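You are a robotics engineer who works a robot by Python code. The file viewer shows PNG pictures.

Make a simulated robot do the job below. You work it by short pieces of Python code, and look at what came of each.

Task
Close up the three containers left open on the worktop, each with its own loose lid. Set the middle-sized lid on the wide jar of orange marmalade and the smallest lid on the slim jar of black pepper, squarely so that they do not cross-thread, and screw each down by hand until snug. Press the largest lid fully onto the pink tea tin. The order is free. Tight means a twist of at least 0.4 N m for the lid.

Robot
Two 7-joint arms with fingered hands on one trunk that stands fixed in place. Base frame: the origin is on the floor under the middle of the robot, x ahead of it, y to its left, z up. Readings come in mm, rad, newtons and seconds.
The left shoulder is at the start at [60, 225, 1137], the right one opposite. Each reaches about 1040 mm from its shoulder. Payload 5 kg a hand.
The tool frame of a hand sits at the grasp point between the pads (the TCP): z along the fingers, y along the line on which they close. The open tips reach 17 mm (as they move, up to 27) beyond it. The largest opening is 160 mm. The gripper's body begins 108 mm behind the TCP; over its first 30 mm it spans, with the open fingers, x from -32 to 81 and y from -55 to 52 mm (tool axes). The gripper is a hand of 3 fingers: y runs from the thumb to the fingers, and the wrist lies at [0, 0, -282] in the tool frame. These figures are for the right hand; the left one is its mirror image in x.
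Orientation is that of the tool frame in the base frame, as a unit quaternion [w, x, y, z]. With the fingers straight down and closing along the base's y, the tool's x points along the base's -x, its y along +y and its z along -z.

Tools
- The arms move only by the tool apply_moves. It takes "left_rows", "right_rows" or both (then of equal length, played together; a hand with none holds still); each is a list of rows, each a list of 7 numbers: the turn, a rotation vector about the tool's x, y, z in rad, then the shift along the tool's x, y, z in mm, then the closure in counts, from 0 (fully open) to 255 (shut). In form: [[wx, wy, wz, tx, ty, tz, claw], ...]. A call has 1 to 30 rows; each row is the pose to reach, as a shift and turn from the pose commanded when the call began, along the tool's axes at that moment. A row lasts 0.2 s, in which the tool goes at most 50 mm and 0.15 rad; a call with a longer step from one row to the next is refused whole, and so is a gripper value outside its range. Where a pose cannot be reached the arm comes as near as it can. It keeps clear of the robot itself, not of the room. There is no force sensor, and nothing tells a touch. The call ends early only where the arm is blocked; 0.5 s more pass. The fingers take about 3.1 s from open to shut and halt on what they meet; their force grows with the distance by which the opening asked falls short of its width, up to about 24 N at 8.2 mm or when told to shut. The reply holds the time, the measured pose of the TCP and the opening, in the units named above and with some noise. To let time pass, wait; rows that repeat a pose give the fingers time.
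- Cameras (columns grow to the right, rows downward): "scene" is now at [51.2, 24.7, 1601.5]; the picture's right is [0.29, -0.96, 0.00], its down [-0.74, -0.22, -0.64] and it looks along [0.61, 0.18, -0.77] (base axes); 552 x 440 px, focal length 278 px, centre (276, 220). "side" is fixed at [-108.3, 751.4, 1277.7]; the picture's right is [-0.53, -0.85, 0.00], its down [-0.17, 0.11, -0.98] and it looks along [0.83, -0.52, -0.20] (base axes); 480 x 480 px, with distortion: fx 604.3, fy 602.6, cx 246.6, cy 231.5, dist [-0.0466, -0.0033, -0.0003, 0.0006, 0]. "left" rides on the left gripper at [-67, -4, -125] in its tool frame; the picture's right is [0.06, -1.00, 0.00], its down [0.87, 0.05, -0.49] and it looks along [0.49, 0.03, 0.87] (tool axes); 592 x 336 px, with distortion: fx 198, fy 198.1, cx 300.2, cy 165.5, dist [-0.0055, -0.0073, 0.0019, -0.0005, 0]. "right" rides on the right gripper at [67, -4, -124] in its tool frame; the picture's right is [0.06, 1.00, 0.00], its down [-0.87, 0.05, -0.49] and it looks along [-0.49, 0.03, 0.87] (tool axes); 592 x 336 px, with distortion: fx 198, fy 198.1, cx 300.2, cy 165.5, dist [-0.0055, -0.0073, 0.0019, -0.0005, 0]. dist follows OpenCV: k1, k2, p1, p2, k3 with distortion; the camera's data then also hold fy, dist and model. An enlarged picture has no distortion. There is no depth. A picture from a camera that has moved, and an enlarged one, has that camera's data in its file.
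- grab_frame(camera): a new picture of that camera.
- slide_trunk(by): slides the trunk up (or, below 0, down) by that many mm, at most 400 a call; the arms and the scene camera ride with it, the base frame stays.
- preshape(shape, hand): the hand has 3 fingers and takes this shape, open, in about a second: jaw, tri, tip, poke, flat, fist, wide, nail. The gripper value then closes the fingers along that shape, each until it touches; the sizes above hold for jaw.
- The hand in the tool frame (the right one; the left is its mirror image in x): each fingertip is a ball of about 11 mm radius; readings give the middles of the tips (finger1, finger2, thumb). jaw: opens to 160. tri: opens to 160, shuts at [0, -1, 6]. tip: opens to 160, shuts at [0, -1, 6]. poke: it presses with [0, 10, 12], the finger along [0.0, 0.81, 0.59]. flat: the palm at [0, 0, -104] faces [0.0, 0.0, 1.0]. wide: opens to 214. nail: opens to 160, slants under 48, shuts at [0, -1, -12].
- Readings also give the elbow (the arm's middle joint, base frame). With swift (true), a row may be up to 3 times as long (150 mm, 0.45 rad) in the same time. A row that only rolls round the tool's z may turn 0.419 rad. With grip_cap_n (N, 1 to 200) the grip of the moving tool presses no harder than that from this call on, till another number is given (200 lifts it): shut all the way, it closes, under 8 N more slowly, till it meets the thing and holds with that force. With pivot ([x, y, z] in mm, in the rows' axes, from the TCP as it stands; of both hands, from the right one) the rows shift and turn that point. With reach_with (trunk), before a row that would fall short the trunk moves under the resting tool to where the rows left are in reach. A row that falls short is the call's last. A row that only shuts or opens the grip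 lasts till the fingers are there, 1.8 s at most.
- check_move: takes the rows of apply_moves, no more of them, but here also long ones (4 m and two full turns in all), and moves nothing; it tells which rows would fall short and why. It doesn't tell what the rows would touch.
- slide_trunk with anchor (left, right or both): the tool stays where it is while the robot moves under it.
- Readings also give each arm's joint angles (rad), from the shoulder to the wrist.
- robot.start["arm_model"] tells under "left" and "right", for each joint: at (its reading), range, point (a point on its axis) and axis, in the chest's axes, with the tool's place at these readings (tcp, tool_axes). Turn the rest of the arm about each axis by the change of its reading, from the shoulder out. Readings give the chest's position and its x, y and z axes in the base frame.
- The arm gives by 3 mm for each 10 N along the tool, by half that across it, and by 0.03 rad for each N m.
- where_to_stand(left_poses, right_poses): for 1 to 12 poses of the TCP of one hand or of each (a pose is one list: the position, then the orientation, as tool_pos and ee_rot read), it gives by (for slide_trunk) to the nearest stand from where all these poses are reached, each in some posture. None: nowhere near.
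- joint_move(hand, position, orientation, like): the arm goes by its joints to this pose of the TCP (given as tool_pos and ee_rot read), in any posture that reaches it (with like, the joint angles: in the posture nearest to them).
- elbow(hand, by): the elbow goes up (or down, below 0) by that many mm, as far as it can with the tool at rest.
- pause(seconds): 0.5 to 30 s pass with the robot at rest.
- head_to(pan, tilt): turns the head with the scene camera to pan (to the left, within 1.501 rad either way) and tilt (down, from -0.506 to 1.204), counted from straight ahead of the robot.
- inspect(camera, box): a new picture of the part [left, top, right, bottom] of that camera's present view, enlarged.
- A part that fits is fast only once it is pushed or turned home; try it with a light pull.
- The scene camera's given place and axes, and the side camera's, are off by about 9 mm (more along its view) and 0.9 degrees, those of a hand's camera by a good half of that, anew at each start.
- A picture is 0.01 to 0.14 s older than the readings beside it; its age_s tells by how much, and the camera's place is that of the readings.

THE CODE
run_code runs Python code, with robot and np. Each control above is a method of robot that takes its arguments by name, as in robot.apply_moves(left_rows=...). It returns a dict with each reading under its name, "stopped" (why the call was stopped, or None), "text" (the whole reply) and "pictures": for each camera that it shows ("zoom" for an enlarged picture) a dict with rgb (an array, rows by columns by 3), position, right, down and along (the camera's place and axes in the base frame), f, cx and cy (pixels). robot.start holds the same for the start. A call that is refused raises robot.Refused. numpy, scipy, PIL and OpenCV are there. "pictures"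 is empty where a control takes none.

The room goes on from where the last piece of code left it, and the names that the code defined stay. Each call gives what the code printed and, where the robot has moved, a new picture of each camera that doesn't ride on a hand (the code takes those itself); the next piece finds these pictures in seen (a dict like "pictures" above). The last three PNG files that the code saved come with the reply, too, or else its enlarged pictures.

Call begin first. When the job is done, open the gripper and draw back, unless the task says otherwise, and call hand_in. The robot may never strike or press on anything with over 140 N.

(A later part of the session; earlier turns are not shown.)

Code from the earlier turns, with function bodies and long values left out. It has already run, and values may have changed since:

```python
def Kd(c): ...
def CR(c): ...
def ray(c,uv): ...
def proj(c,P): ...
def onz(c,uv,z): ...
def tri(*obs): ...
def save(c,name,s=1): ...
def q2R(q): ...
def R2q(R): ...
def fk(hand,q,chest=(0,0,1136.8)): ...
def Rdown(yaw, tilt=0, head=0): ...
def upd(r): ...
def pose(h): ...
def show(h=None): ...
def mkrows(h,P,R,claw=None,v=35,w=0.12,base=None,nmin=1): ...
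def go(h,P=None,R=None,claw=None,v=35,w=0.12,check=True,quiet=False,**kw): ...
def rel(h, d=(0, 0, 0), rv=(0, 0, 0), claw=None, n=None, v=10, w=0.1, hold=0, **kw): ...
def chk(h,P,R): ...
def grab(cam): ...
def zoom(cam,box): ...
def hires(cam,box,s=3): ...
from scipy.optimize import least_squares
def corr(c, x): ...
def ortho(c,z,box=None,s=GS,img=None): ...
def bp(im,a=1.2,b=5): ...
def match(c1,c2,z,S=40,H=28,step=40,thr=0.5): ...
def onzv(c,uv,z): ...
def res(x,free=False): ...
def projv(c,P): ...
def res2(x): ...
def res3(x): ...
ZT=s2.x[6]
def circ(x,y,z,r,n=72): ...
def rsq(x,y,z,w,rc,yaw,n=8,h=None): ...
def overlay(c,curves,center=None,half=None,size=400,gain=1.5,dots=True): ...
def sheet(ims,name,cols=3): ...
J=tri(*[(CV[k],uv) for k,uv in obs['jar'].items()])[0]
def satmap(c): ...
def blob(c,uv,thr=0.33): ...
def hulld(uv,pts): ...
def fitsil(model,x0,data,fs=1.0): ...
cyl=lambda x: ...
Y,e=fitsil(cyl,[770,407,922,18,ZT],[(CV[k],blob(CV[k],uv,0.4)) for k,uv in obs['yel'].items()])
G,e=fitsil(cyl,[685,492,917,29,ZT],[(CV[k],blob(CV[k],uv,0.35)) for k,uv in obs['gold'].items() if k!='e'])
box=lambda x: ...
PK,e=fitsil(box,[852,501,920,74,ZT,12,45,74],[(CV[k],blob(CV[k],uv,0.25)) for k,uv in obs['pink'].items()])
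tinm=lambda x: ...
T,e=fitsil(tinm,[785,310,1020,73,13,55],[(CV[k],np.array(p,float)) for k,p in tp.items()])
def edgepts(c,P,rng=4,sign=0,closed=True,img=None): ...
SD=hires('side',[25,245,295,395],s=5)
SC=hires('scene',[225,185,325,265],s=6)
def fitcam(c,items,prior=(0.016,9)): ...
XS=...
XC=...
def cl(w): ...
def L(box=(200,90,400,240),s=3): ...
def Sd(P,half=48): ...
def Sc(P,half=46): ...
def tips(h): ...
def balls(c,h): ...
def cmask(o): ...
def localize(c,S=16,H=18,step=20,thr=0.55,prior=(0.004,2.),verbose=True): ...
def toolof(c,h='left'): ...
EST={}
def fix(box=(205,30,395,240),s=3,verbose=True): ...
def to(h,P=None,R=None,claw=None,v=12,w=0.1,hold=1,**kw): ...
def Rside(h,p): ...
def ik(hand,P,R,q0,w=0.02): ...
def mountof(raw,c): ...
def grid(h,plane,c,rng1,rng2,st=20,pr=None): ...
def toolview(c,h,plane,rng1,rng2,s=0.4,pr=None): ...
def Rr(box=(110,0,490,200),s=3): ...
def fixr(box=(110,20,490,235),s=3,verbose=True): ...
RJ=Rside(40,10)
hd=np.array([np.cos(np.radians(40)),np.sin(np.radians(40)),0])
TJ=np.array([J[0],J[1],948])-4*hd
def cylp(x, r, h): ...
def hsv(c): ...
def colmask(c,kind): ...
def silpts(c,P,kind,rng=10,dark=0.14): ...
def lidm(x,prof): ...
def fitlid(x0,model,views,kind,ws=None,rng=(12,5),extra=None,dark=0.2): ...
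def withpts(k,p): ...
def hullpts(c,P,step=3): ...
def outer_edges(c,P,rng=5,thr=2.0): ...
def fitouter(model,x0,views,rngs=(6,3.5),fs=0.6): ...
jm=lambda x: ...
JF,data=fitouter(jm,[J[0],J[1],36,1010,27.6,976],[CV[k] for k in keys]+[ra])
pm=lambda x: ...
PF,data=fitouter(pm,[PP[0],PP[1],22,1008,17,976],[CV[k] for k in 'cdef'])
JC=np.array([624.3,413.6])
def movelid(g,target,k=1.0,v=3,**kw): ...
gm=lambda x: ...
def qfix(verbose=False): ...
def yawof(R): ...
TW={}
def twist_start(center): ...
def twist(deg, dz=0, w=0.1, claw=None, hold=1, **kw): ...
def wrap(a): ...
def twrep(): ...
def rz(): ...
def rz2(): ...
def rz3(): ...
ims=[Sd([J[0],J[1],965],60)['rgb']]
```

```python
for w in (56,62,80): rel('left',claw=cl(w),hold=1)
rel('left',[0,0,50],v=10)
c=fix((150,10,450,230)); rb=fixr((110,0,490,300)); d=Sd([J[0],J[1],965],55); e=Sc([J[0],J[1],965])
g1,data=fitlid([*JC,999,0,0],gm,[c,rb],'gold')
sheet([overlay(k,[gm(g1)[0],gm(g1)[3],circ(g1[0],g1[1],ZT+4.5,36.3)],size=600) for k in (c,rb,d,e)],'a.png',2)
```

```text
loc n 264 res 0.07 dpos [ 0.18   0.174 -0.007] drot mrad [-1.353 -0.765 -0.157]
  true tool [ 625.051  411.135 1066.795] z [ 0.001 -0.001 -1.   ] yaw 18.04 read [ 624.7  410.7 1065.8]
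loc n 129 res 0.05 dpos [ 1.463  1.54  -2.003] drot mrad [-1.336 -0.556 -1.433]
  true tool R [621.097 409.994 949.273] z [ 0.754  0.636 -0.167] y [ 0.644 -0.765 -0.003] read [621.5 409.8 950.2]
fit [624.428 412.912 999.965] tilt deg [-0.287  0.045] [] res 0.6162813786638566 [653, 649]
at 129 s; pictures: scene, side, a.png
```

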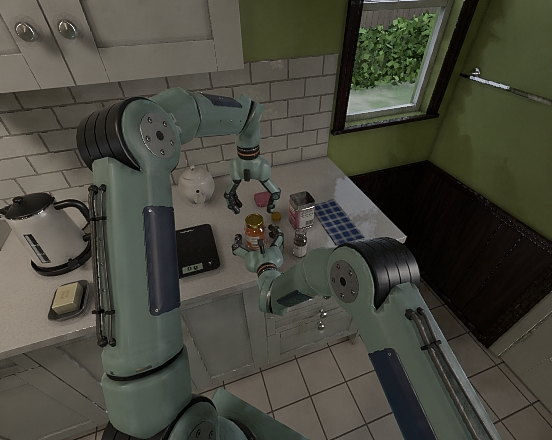

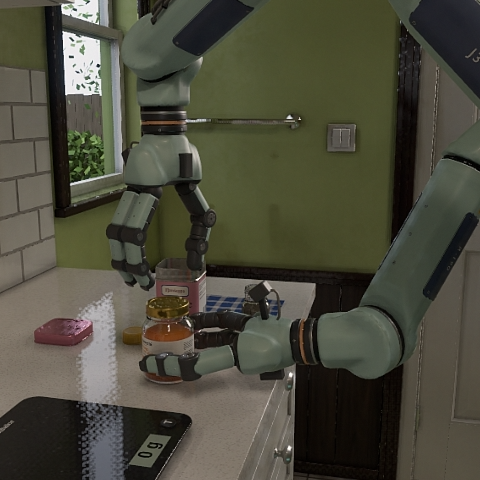

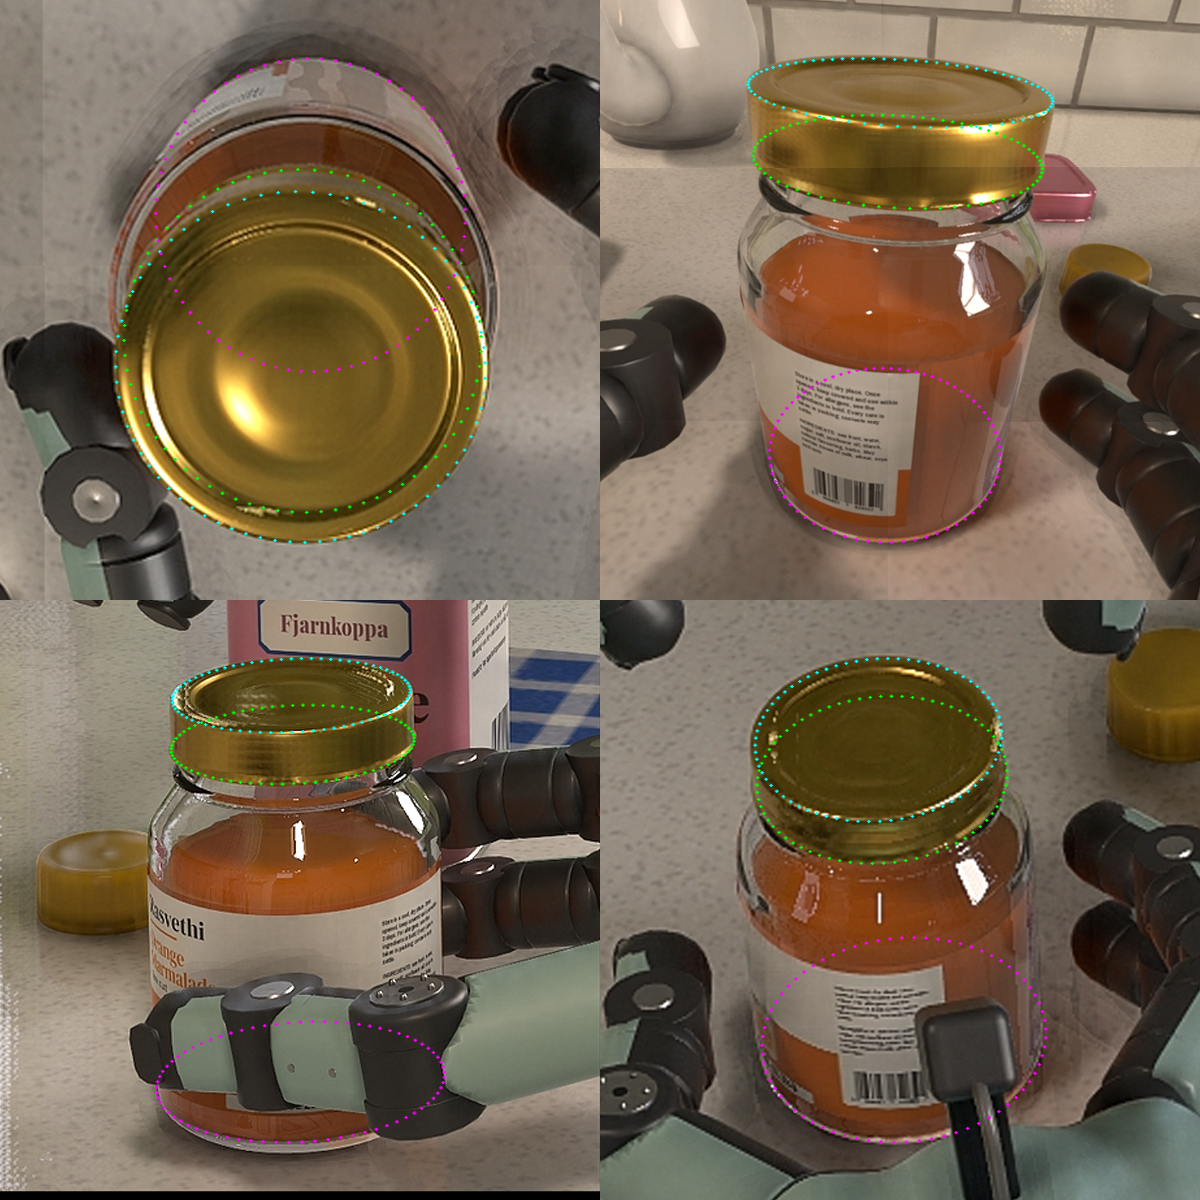

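```python
GOLD=g1.copy()
to('right',TJ-135*hd+[0,0,5],RJ,v=12)
PC=np.array([639.7,255.3]); PZ=1007.6
TP=np.array([*PC,945])-4*hd
go('right',TJ-140*hd+[0,0,125],RJ,v=20)
go('right',TP-100*hd+[0,0,125],RJ,claw=cl(66),v=25); show('right')
chk('left',[Y[0],Y[1],1050],Rdown(88)); chk('left',[Y[0],Y[1],927],Rdown(88))
```

```text
right at [ 513.3  321.3 1074.2] err [-0.594 -0.249  1.2  ] ang [-0.19   0.166 -0.203] open 89.0
right at [ 558.9  187.6 1069.1] err [-1.131 -0.85  -0.9  ] ang [-0.068 -0.19   0.002] open 65.5
right t 135.8 p [ 558.9  187.6 1069.1] z [ 0.755  0.632 -0.177] y [ 0.642 -0.767  0.   ] open 65.5 q [-0.649  0.791 -0.007  2.335  0.419 -1.374  1.676] elb [ 309.6 -135.8 1440.7] stop None
every row is in reach
left fingertips at the last pose, as now bent (base frame): [[721.0, 423.0, 1045.0], [720.0, 393.0, 1045.0], [823.0, 404.0, 1046.0]]
every row is in reach
left fingertips at the last pose, as now bent (base frame): [[721.0, 423.0, 922.0], [720.0, 393.0, 922.0], [823.0, 404.0, 923.0]]
at 136 s; pictures: scene, side
```

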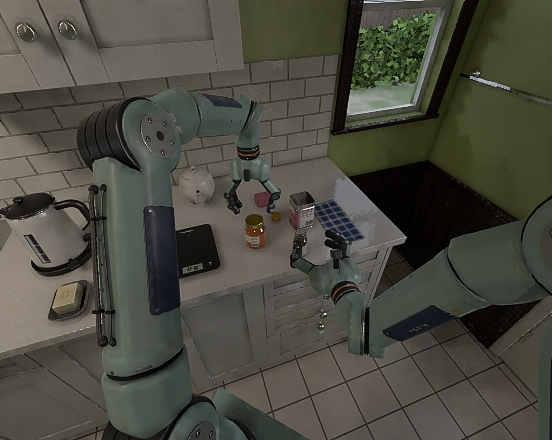

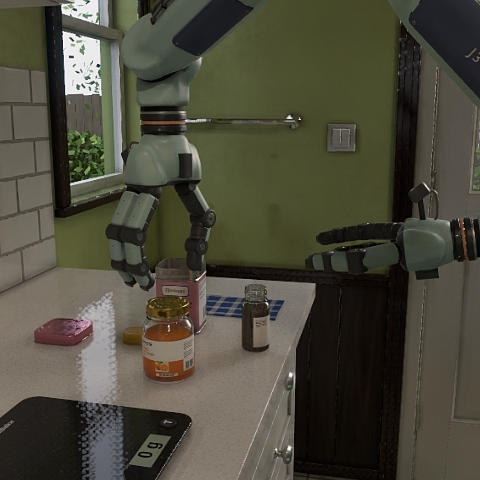

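```python
RY=Rdown(88)
go('left',[745,410,1055],RY,claw=cl(54),v=20); go('left',[772,407,1035],RY,v=12); show('left')
c=fix((150,10,450,230))
to('left',[772,406.2,975],RY,v=10); show('left')
c=fix((150,10,450,230)); e=Sc([770,390,975],55); save(c,'a.png'); save(e,'b.png')
```

```text
left at [ 745.3  409.3 1055.1] err [ 0.3 -0.7  0.1] ang [-0.08   0.082 -0.055] open 54.4
left at [ 770.9  407.9 1036. ] err [-1.1  0.9  1. ] ang [0.    0.    0.107] open 54.4
left t 139.6 p [ 770.9  407.9 1036. ] z [ 0.  0. -1.] y [-0.999  0.037  0.   ] open 54.4 q [ 0.103  1.087 -0.279  0.38  -0.738  1.967  2.229] elb [ 431.5  321.2 1267.9] stop None
loc n 264 res 0.06 dpos [1.415 0.118 0.802] drot mrad [-0.168  0.43  -1.742]
  true tool [ 774.197  408.548 1035.149] z [-0.002  0.    -1.   ] yaw 87.84 read [ 770.9  407.9 1036. ]
left t 141.5 p [768.9 406.2 976.1] z [ 0.006  0.003 -1.   ] y [-0.999  0.034 -0.006] open 54.4 q [ 0.106  1.038 -0.237  0.648 -0.642  1.66   2.403] elb [ 422.8  328.2 1281.8] stop None
loc n 134 res 0.08 dpos [ 1.442  0.427 -0.641] drot mrad [-0.516 -2.217 -0.37 ]
  true tool [772.457 406.674 974.837] z [ 0.004  0.004 -1.   ] yaw 87.84 read [768.9 406.2 976.1]
at 142 s; pictures: scene, side, a.png, b.png
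```

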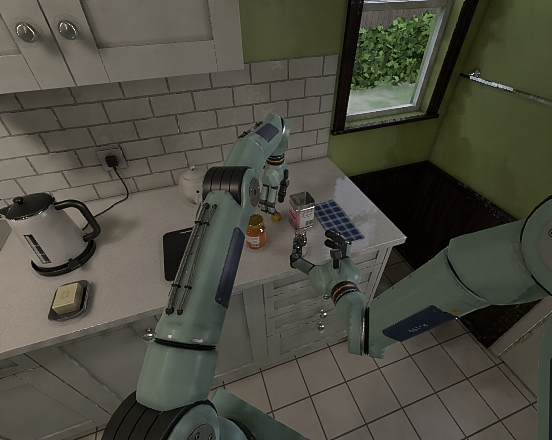

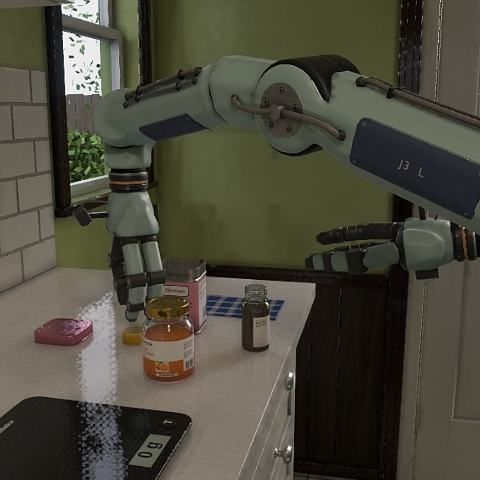

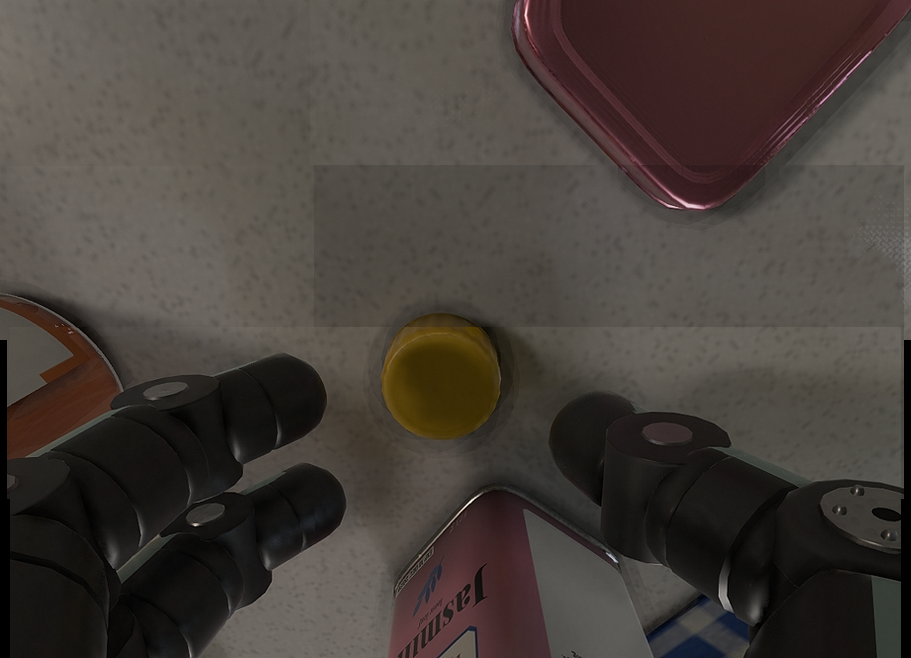

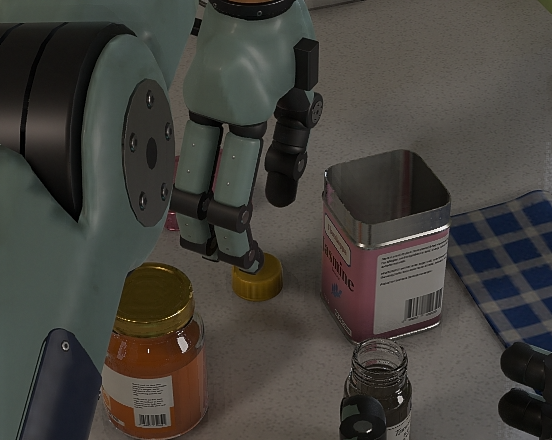

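```python
to('left',[773.5,406.0,936],RY,v=8); c=fix()
to('left',[773.5,406.0,928],RY,v=3); c=fix()
r=rel('left',claw=255,hold=3,grip_cap_n=7); r=upd(robot.pause(seconds=0.6)); print(r['left_opening'],r['left_fingertips'])
r=rel('left',claw=255,hold=2,grip_cap_n=16); print(r['left_opening'],r['left_fingertips'])
c0=fix()
r=rel('left',[0,0,25],v=5,hold=1); print(r['left_opening'],r['left_fingertips'])
c=fix(); e=Sc([770,400,950])
Y2=Y+[0,0,25,0,25]
sheet([overlay(c0,cyl(Y),size=500),overlay(c,cyl(Y2),size=500),overlay(e,cyl(Y2),size=500,half=200)],'a.png',3)
```

```text
loc n 56 res 0.05 dpos [ 2.147  0.649 -0.851] drot mrad [-0.416 -1.233  1.27 ]
  true tool [773.417 405.64  934.09 ] z [-0.002  0.    -1.   ] yaw 88.13 read [771.6 404.8 935.5]
loc n 51 res 0.06 dpos [ 2.444  0.192 -1.415] drot mrad [-0.625  0.185  0.379]
  true tool [773.426 406.132 928.555] z [-0.001 -0.    -1.   ] yaw 88.14 read [771.  405.1 929.8]
30.7 [[-14.5, 26.9, 6.6], [15.2, 26.5, 5.8], [-0.2, -26.6, 5.4]]
29.6 [[-15.2, 26.3, 5.9], [14.3, 26.6, 6.0], [-0.8, -24.8, 5.1]]
loc n 44 res 0.05 dpos [ 2.632  0.275 -1.447] drot mrad [-0.55   1.352  0.543]
  true tool [773.418 406.22  928.629] z [-0.002 -0.    -1.   ] yaw 88.15 read [771.  405.1 929.9]
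29.3 [[-15.2, 26.3, 5.9], [14.3, 26.6, 6.0], [-0.8, -24.8, 5.1]]
loc n 61 res 0.06 dpos [ 2.141 -0.055 -1.284] drot mrad [ 0.437 -0.119 -1.42 ]
  true tool [773.301 405.559 953.354] z [-0.002  0.    -1.   ] yaw 88.13 read [770.8 405.4 954.1]
at 149 s; pictures: scene, side, a.png
```

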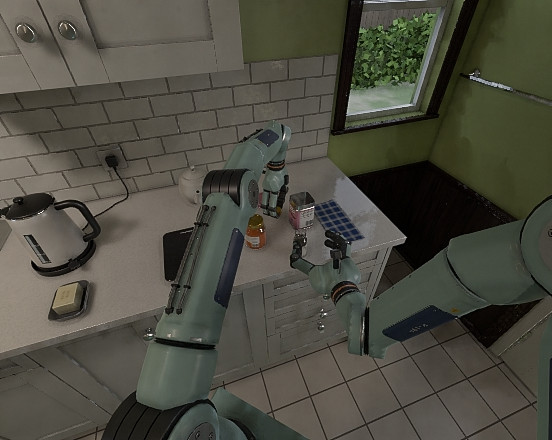

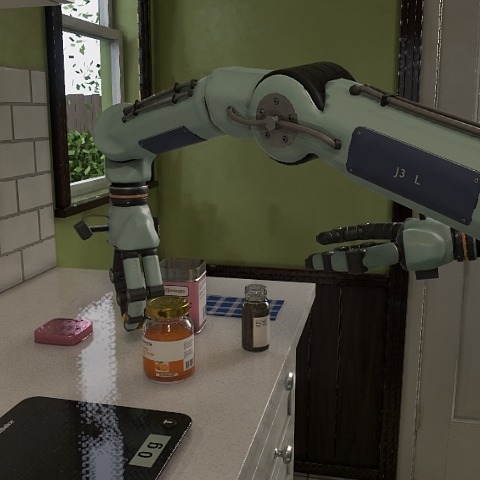

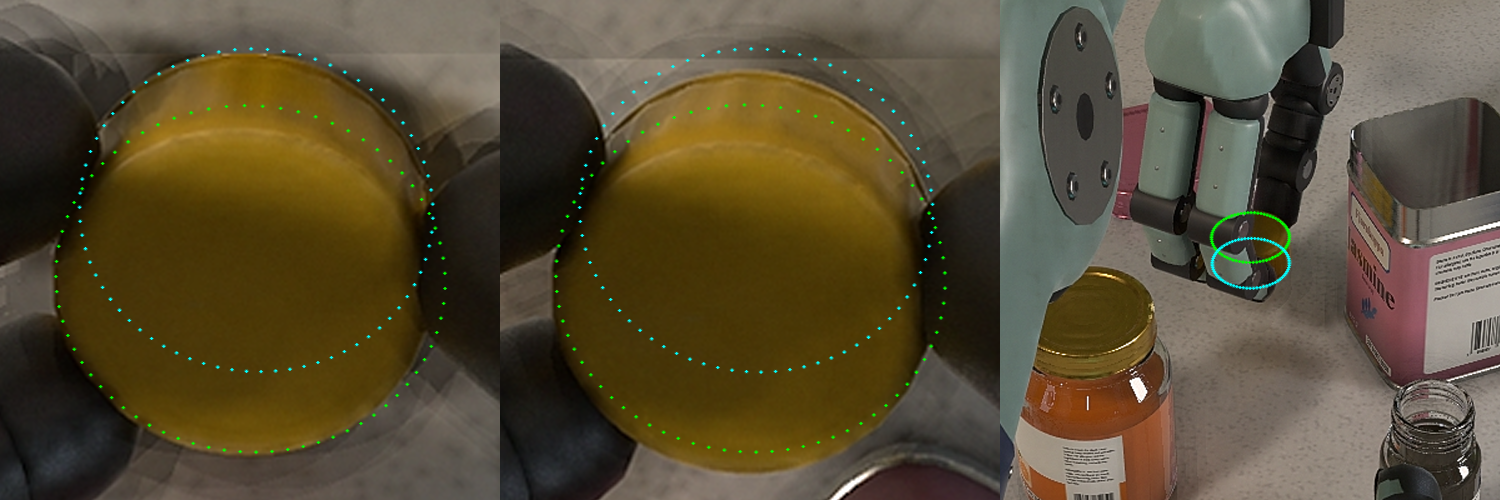

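```python
to('left',[768,406,1030],RY,v=10); to('left',[750,400,1062],RY,v=12)
go('left',[690,320,1075],Rdown(60),v=15,w=0.08); show('left')
go('right',TP-85*hd+[0,0,5],RJ,claw=cl(66),v=20); show('right')
rb=fixr((110,0,490,230)); save(rb,'a.png')
cp=[circ(*PC,PZ-1,16.8),circ(*PC,ZT+4,21.9)]
sheet([overlay(rb,cp,size=700)],'b.png',1)
```

```text
left at [ 689.5  321.  1074.8] err [-0.5  1.  -0.2] ang [ 0.115 -0.198 -0.001] open 29.4
left t 154.1 p [ 689.5  321.  1074.8] z [ 0.003  0.002 -1.   ] y [-0.866  0.5   -0.002] open 29.4 q [-0.047  0.663 -0.126  1.171 -0.74   1.55   2.187] elb [ 338.   317.9 1415.1] stop None
right at [572.4 198.3 950.6] err [0.878 0.208 0.6  ] ang [0.013 0.351 0.057] open 65.5
right t 155.7 p [572.4 198.3 950.6] z [ 0.755  0.634 -0.168] y [ 0.643 -0.766 -0.001] open 65.5 q [-0.557  1.121 -0.01   2.208  0.426 -1.642  1.773] elb [ 382.5  -86.1 1338.4] stop None
loc n 172 res 0.08 dpos [ 0.842 -0.756 -2.54 ] drot mrad [-1.586  0.913  0.151]
  true tool R [572.37  197.734 949.549] z [ 0.755  0.634 -0.169] y [ 0.643 -0.766 -0.001] read [572.4 198.3 950.6]
at 156 s; pictures: scene, side, a.png, b.png
```

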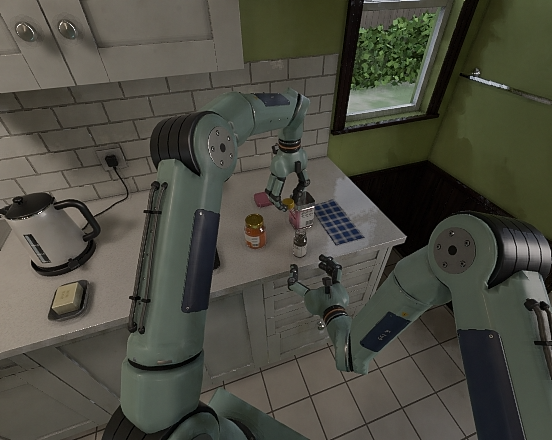

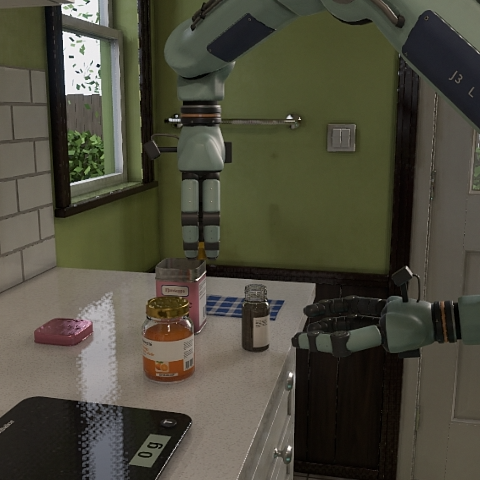

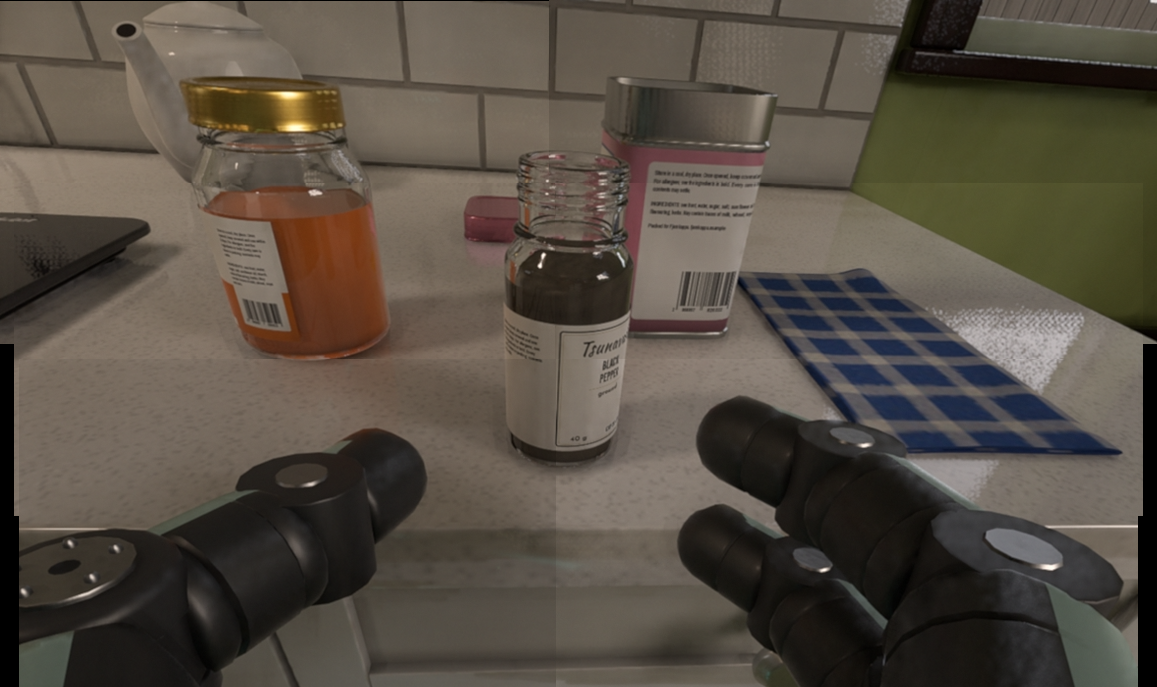

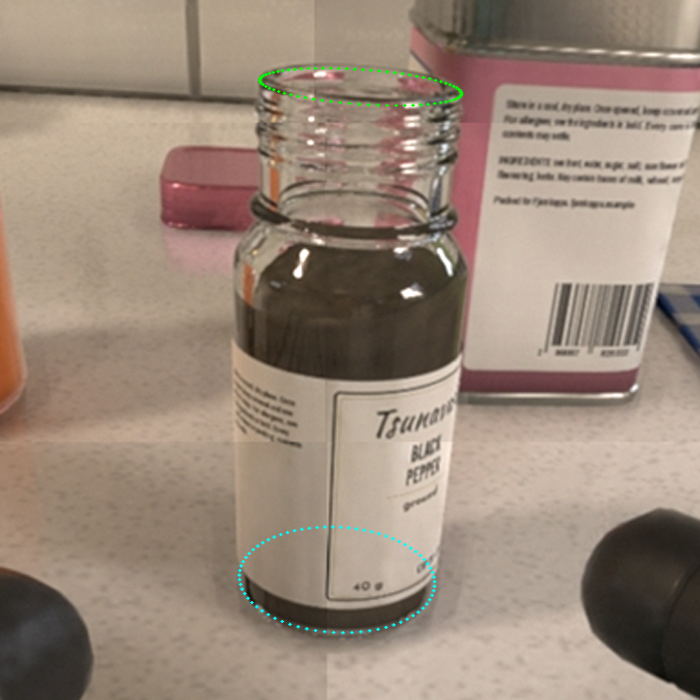

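```python
RP=Rside(40,5); TP=np.array([*PC,948])-5.5*hd
to('right',TP-30*hd,RP,v=8); rb0=fixr()
to('right',TP,RP,v=6); rb0=fixr()
to('right',TP,RP)
r=rel('right',claw=255,hold=3,grip_cap_n=4); r=upd(robot.pause(seconds=0.8)); print(r['right_opening'],r['right_fingertips'])
r=rel('right',claw=255,hold=3,grip_cap_n=200); r=upd(robot.pause(seconds=0.6)); print(r['right_opening'],r['right_fingertips'],r['left_opening'])
rb=fixr((110,0,490,300)); save(rb,'a.png'); d=Sd([*PC,960],50)
sheet([overlay(rb,cp,size=700),overlay(d,cp,size=700)],'b.png',2)
```

```text
loc n 49 res 0.05 dpos [ 2.164 -0.306 -0.75 ] drot mrad [-2.012  0.407 -0.002]
  true tool R [612.939 232.719 947.275] z [ 0.763  0.639 -0.091] y [ 0.642 -0.767  0.001] read [612.6 234.4 948.5]
loc n 18 res 0.07 dpos [ 2.876 -1.395 -2.136] drot mrad [-0.931  0.368 -0.887]
  true tool R [635.03  251.194 948.778] z [ 0.764  0.64  -0.084] y [ 0.643 -0.766  0.001] read [633.7 253.3 950.6]
36.1 [[15.3, 29.4, 7.7], [-15.0, 30.2, 6.7], [-0.4, -30.7, 4.7]]
35.2 [[15.2, 29.1, 7.2], [-15.1, 29.7, 5.8], [0.3, -28.5, 4.3]] 29.4
loc n 27 res 0.05 dpos [ 1.963 -0.01  -2.176] drot mrad [-1.327  0.122  0.069]
  true tool R [635.507 251.998 947.699] z [ 0.764  0.639 -0.092] y [ 0.642 -0.767 -0.   ] read [635.1 253.6 947.8]
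at 164 s; pictures: scene, side, a.png, b.png
```

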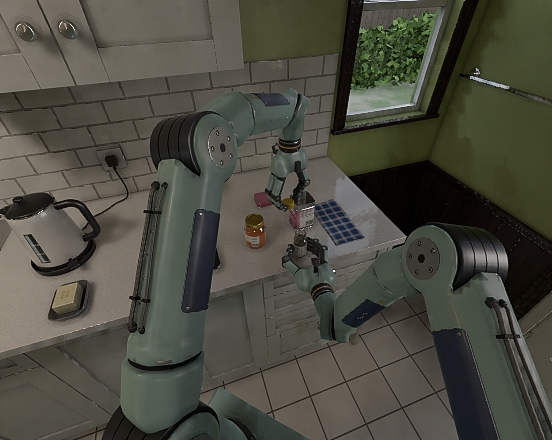

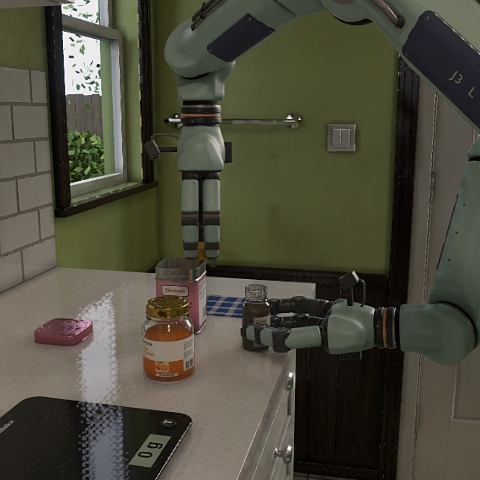

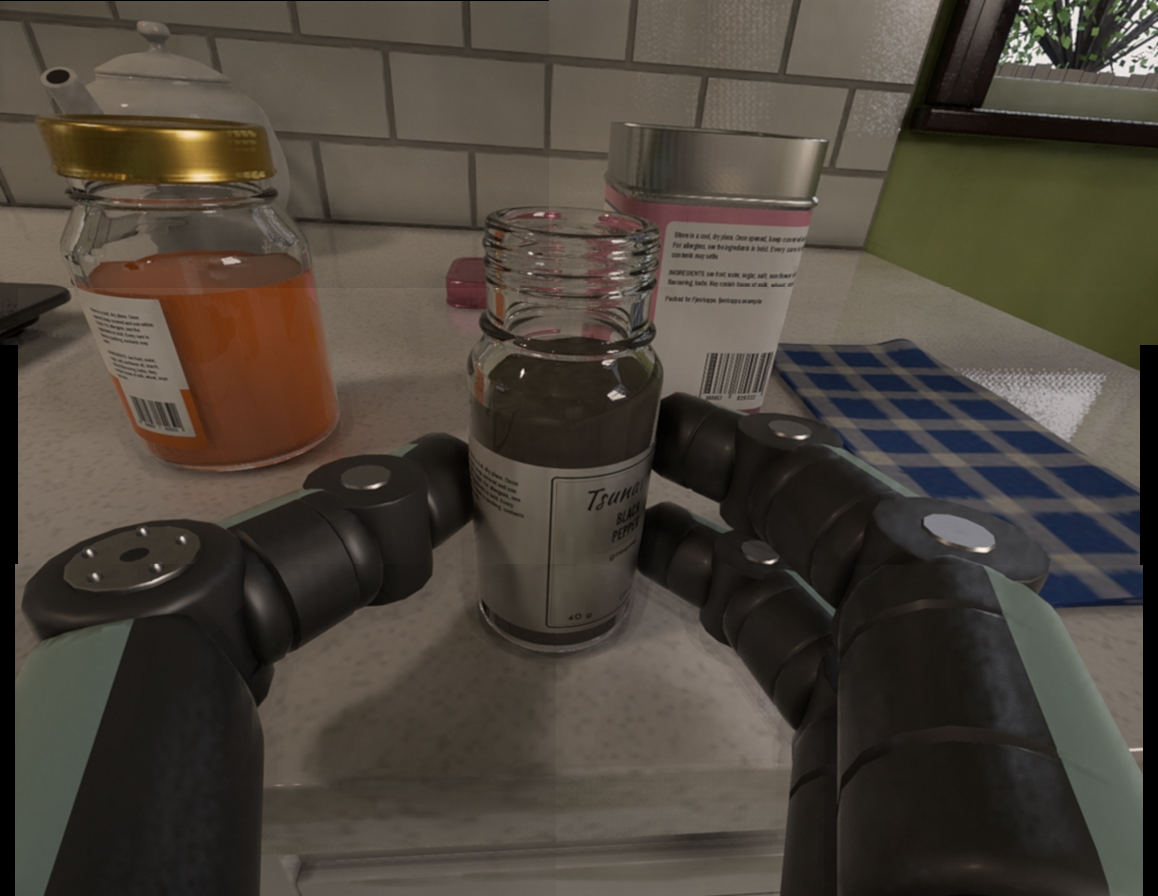

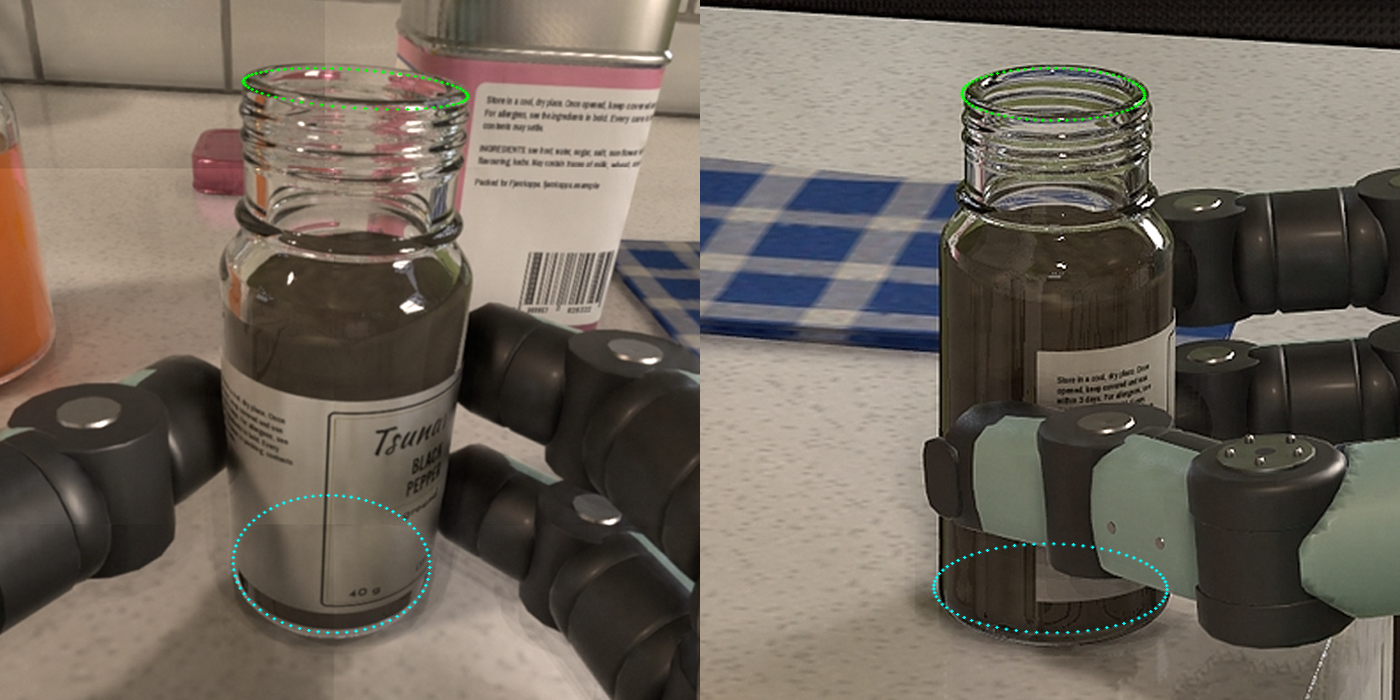

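```python
def refcam(raw,x0,items,rngs=(6,4)):
    x=np.array(x0)
    for g in rngs:
        c=corr(raw,x); data=[(P,outer_edges(c,P,g)) for P in items]
        f=lambda y: np.r_[np.concatenate([hulld(projv(corr(raw,y),np.vstack(P)),p) for P,p in data if len(p)]),y[:3]/0.016,y[3:]/9]
        s=least_squares(f,x,loss='cauchy',f_scale=0.7,x_scale=[.01]*3+[5]*3); x=s.x
    print(np.degrees(x[:3]),x[3:],np.median(np.abs(s.fun))); return x
XS=refcam(SD,XS,[jm(JF),pm(PF),box(PK),cyl(G),cyl(Y),tinm(T)+[rsq(T[0],T[1],T[2]-5,T[3],T[4],T[5])]])
XC=refcam(SC,XC,[jm(JF),pm(PF),box(PK),cyl(G),cyl(Y),tinm(T)+[rsq(T[0],T[1],T[2]-5,T[3],T[4],T[5])]])
EST['left']=pose('left'); Rl=Rdown(45)
to('left',np.array([*PC,1070])-Rl@[1.5,3,0],Rl,v=12)
to('left',np.array([*PC,1043])-Rl@[1.5,3,0],Rl,v=6)
c=fix((150,0,450,230)); rb=fixr((110,0,490,300)); d=Sd([*PC,1005],40); e=Sc([*PC,1005]); show('left')
ym=lambda x: lidm(x,[(19.4,0.4),(19.0,0),(19.4,15.8),(18.9,17.1),(17.6,17.7)])
p,R=EST['left']; y1,data=fitlid(np.r_[p+R@[1.5,3,22.3],0,0],ym,[c,rb,e],'gold',rng=(16,8,4))
sheet([overlay(withpts(k,q),[ym(y1)[0],ym(y1)[3]]+cp[:1],size=600) for k,q in data]+[overlay(d,[ym(y1)[0],ym(y1)[3]]+cp[:1],size=600)],'a.png',2)
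```

```text
[ 0.259  0.662 -0.057] [ 0.76   2.541 -4.793] 0.7236563218591527
[-0.057 -0.762  0.395] [-4.47   6.964 -1.412] 0.5098368957394541
loc n 223 res 0.07 dpos [-1.129 -0.636  0.142] drot mrad [-0.186 -0.024  1.622]
  true tool [ 641.993  252.979 1044.492] z [ 0.003 -0.005 -1.   ] yaw 44.88 read [ 642.1  253.7 1044.2]
loc n 17 res 0.04 dpos [ 2.05  -0.038 -2.208] drot mrad [-1.155  0.075  0.236]
  true tool R [635.485 251.893 947.68 ] z [ 0.763  0.639 -0.091] y [ 0.642 -0.767 -0.   ] read [635.1 253.5 947.8]
left t 167.0 p [ 642.1  253.7 1044.2] z [ 0.001 -0.008 -1.   ] y [-0.705  0.709 -0.007] open 29.4 q [-0.108  0.571 -0.07   1.478 -0.712  1.333  2.178] elb [ 310.7  313.1 1444.6] stop None
fit [ 639.155  253.989 1025.015] tilt deg [-4.097 -0.02 ] [] res 0.5659249529373653 [108, 254, 140]
at 167 s; pictures: scene, side, a.png
```

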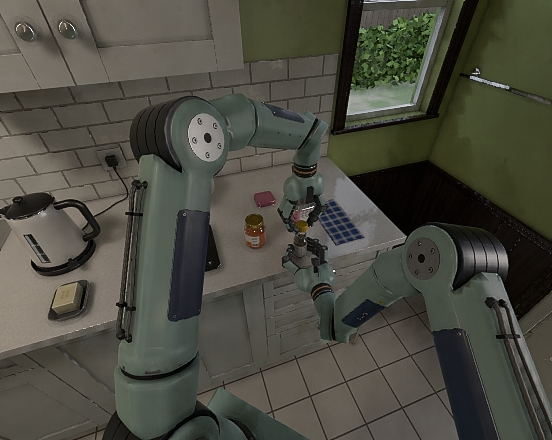

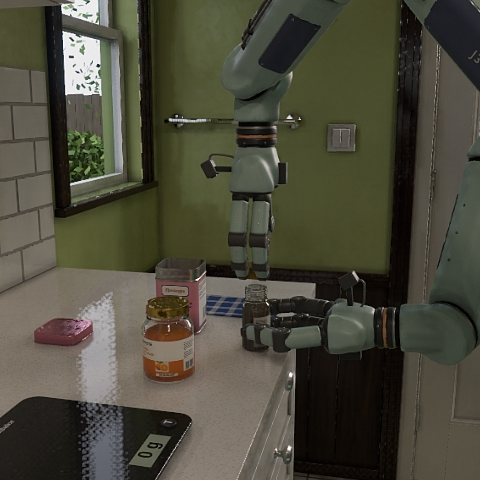

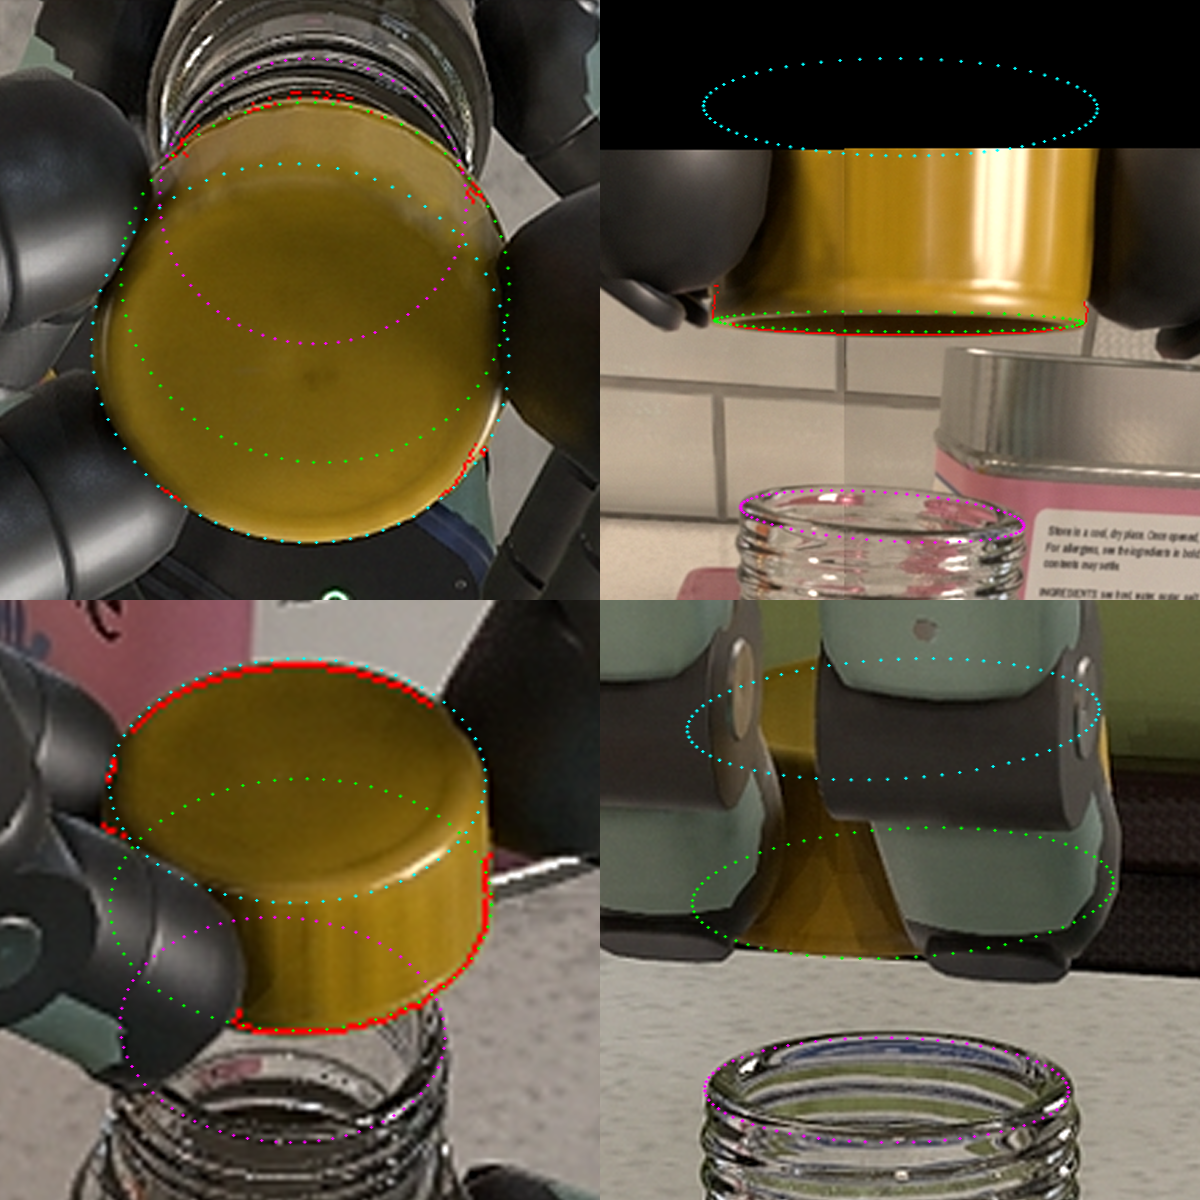

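```python
movelid(y1,[*PC,PZ+4],1.0)
def meas_y(g0,show_=True):
    global c,rb,d,e
    c=fix((150,0,450,230)); rb=fixr((110,0,490,300),verbose=False); d=Sd([*PC,1005],40); e=Sc([*PC,1005])
    y1,data=fitlid(g0,ym,[c,rb,e],'gold',rng=(12,6,4),dark=0.1)
    if show_: sheet([overlay(withpts(k,q),[ym(y1)[0],ym(y1)[3]]+cp[:1],size=600) for k,q in data]+[overlay(d,[ym(y1)[0],ym(y1)[3]]+cp[:1],size=600)],'a.png',2)
    return y1
y1=meas_y([*PC,PZ+4,0,0])
```

```text
loc n 223 res 0.06 dpos [-0.142 -0.254 -0.221] drot mrad [ 1.492  0.309 -0.318]
  true tool [ 642.616  253.183 1029.853] z [ 0.005  0.074 -0.997] yaw 44.75 read [ 642.3  253.6 1029.4]
fit [ 639.768  255.429 1010.457] tilt deg [-1.42   1.699] [] res 0.7689989702492852 [259, 424, 149]
at 168 s; pictures: scene, side, a.png
```

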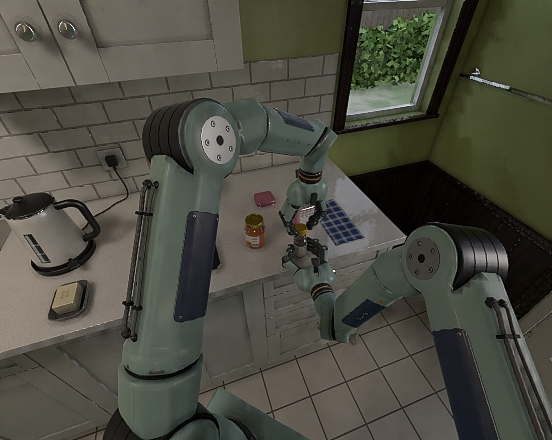

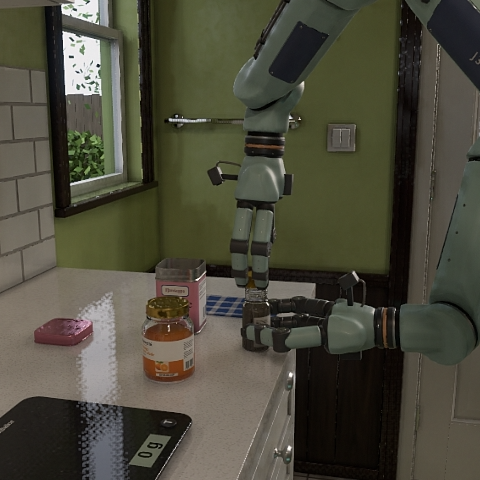

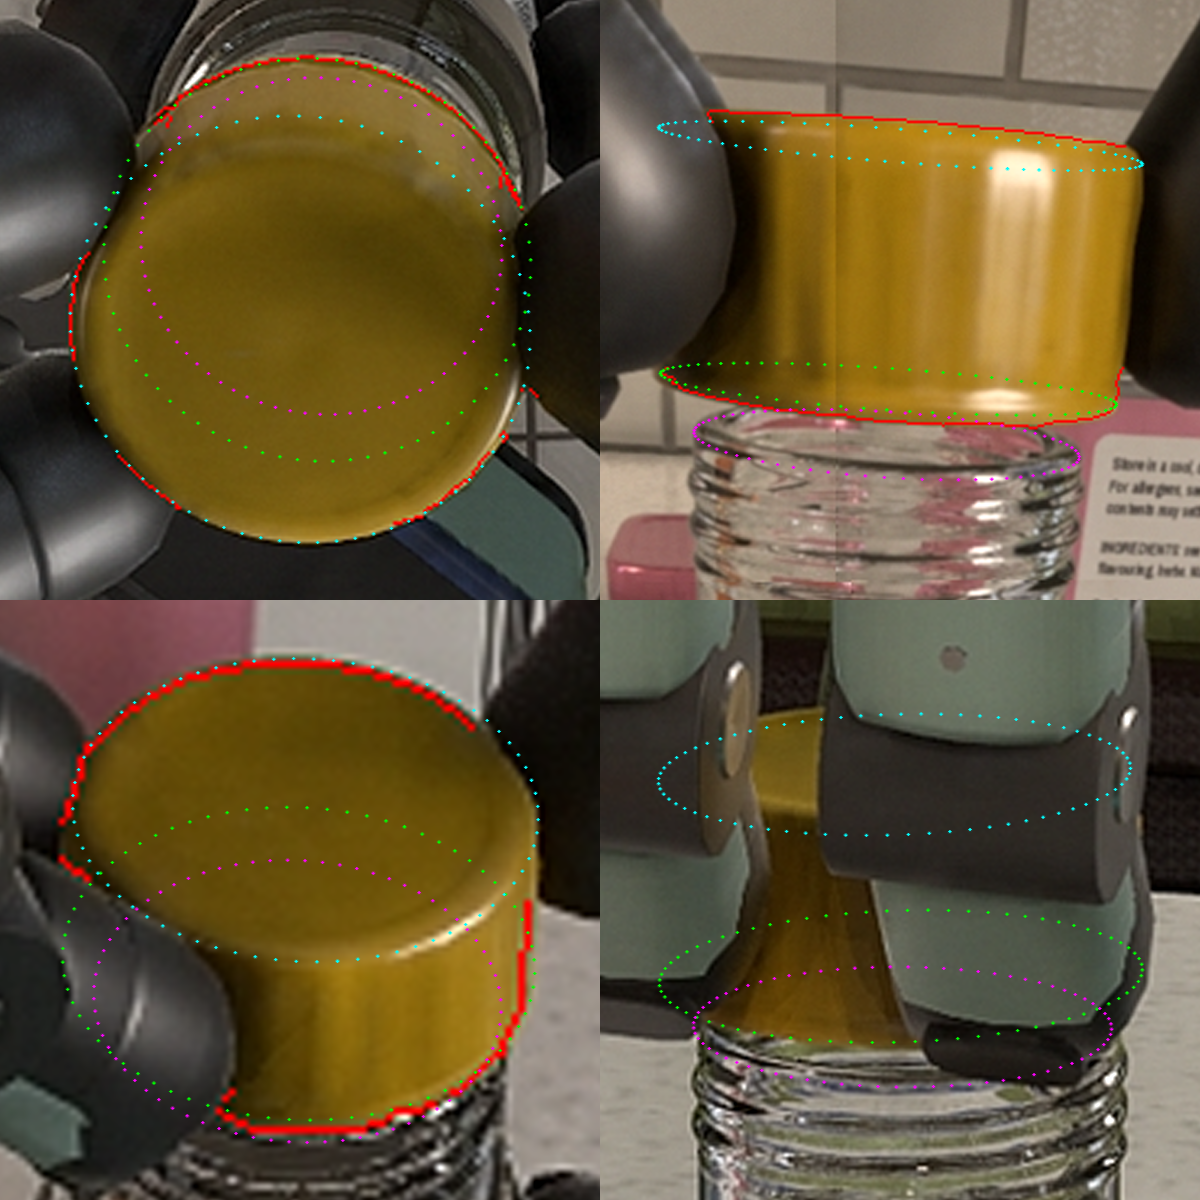

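```python
ymf=lambda x: lidm(x,[(x[5]+.1,0.5),(x[5]-.4,0),(x[5],x[6]-x[7]),(x[5]-.3*x[7],x[6]-.3*x[7]),(x[5]-x[7],x[6])])
def dense(c,P,kind,rng,dark):
    return silpts(c,P,kind,rng,dark)
dd=dict(d)
y2,data=fitlid(np.r_[y1,19.4,18.5,1.5],ymf,[c,rb,e],'gold',ws=[1,1,.6],rng=(6,4),dark=0.1)
y3,data=fitlid(np.r_[y1,19.4,18.5,1.5],ymf,[c,rb],'gold',rng=(6,4),dark=0.1)
sheet([overlay(k,[ymf(y2)[0],ymf(y2)[3]]+cp[:1],size=600) for k in (c,rb,e,d)],'a.png',2)
```

```text
fit [ 639.854  255.58  1010.481] tilt deg [-0.445  0.719] [19.381 18.113  2.357] res 0.3977546381496637 [259, 421, 149]
fit [ 640.026  255.632 1010.408] tilt deg [-0.504  0.779] [19.222 18.131  1.518] res 0.36058396267526405 [263, 424]
at 168 s; pictures: a.png
```

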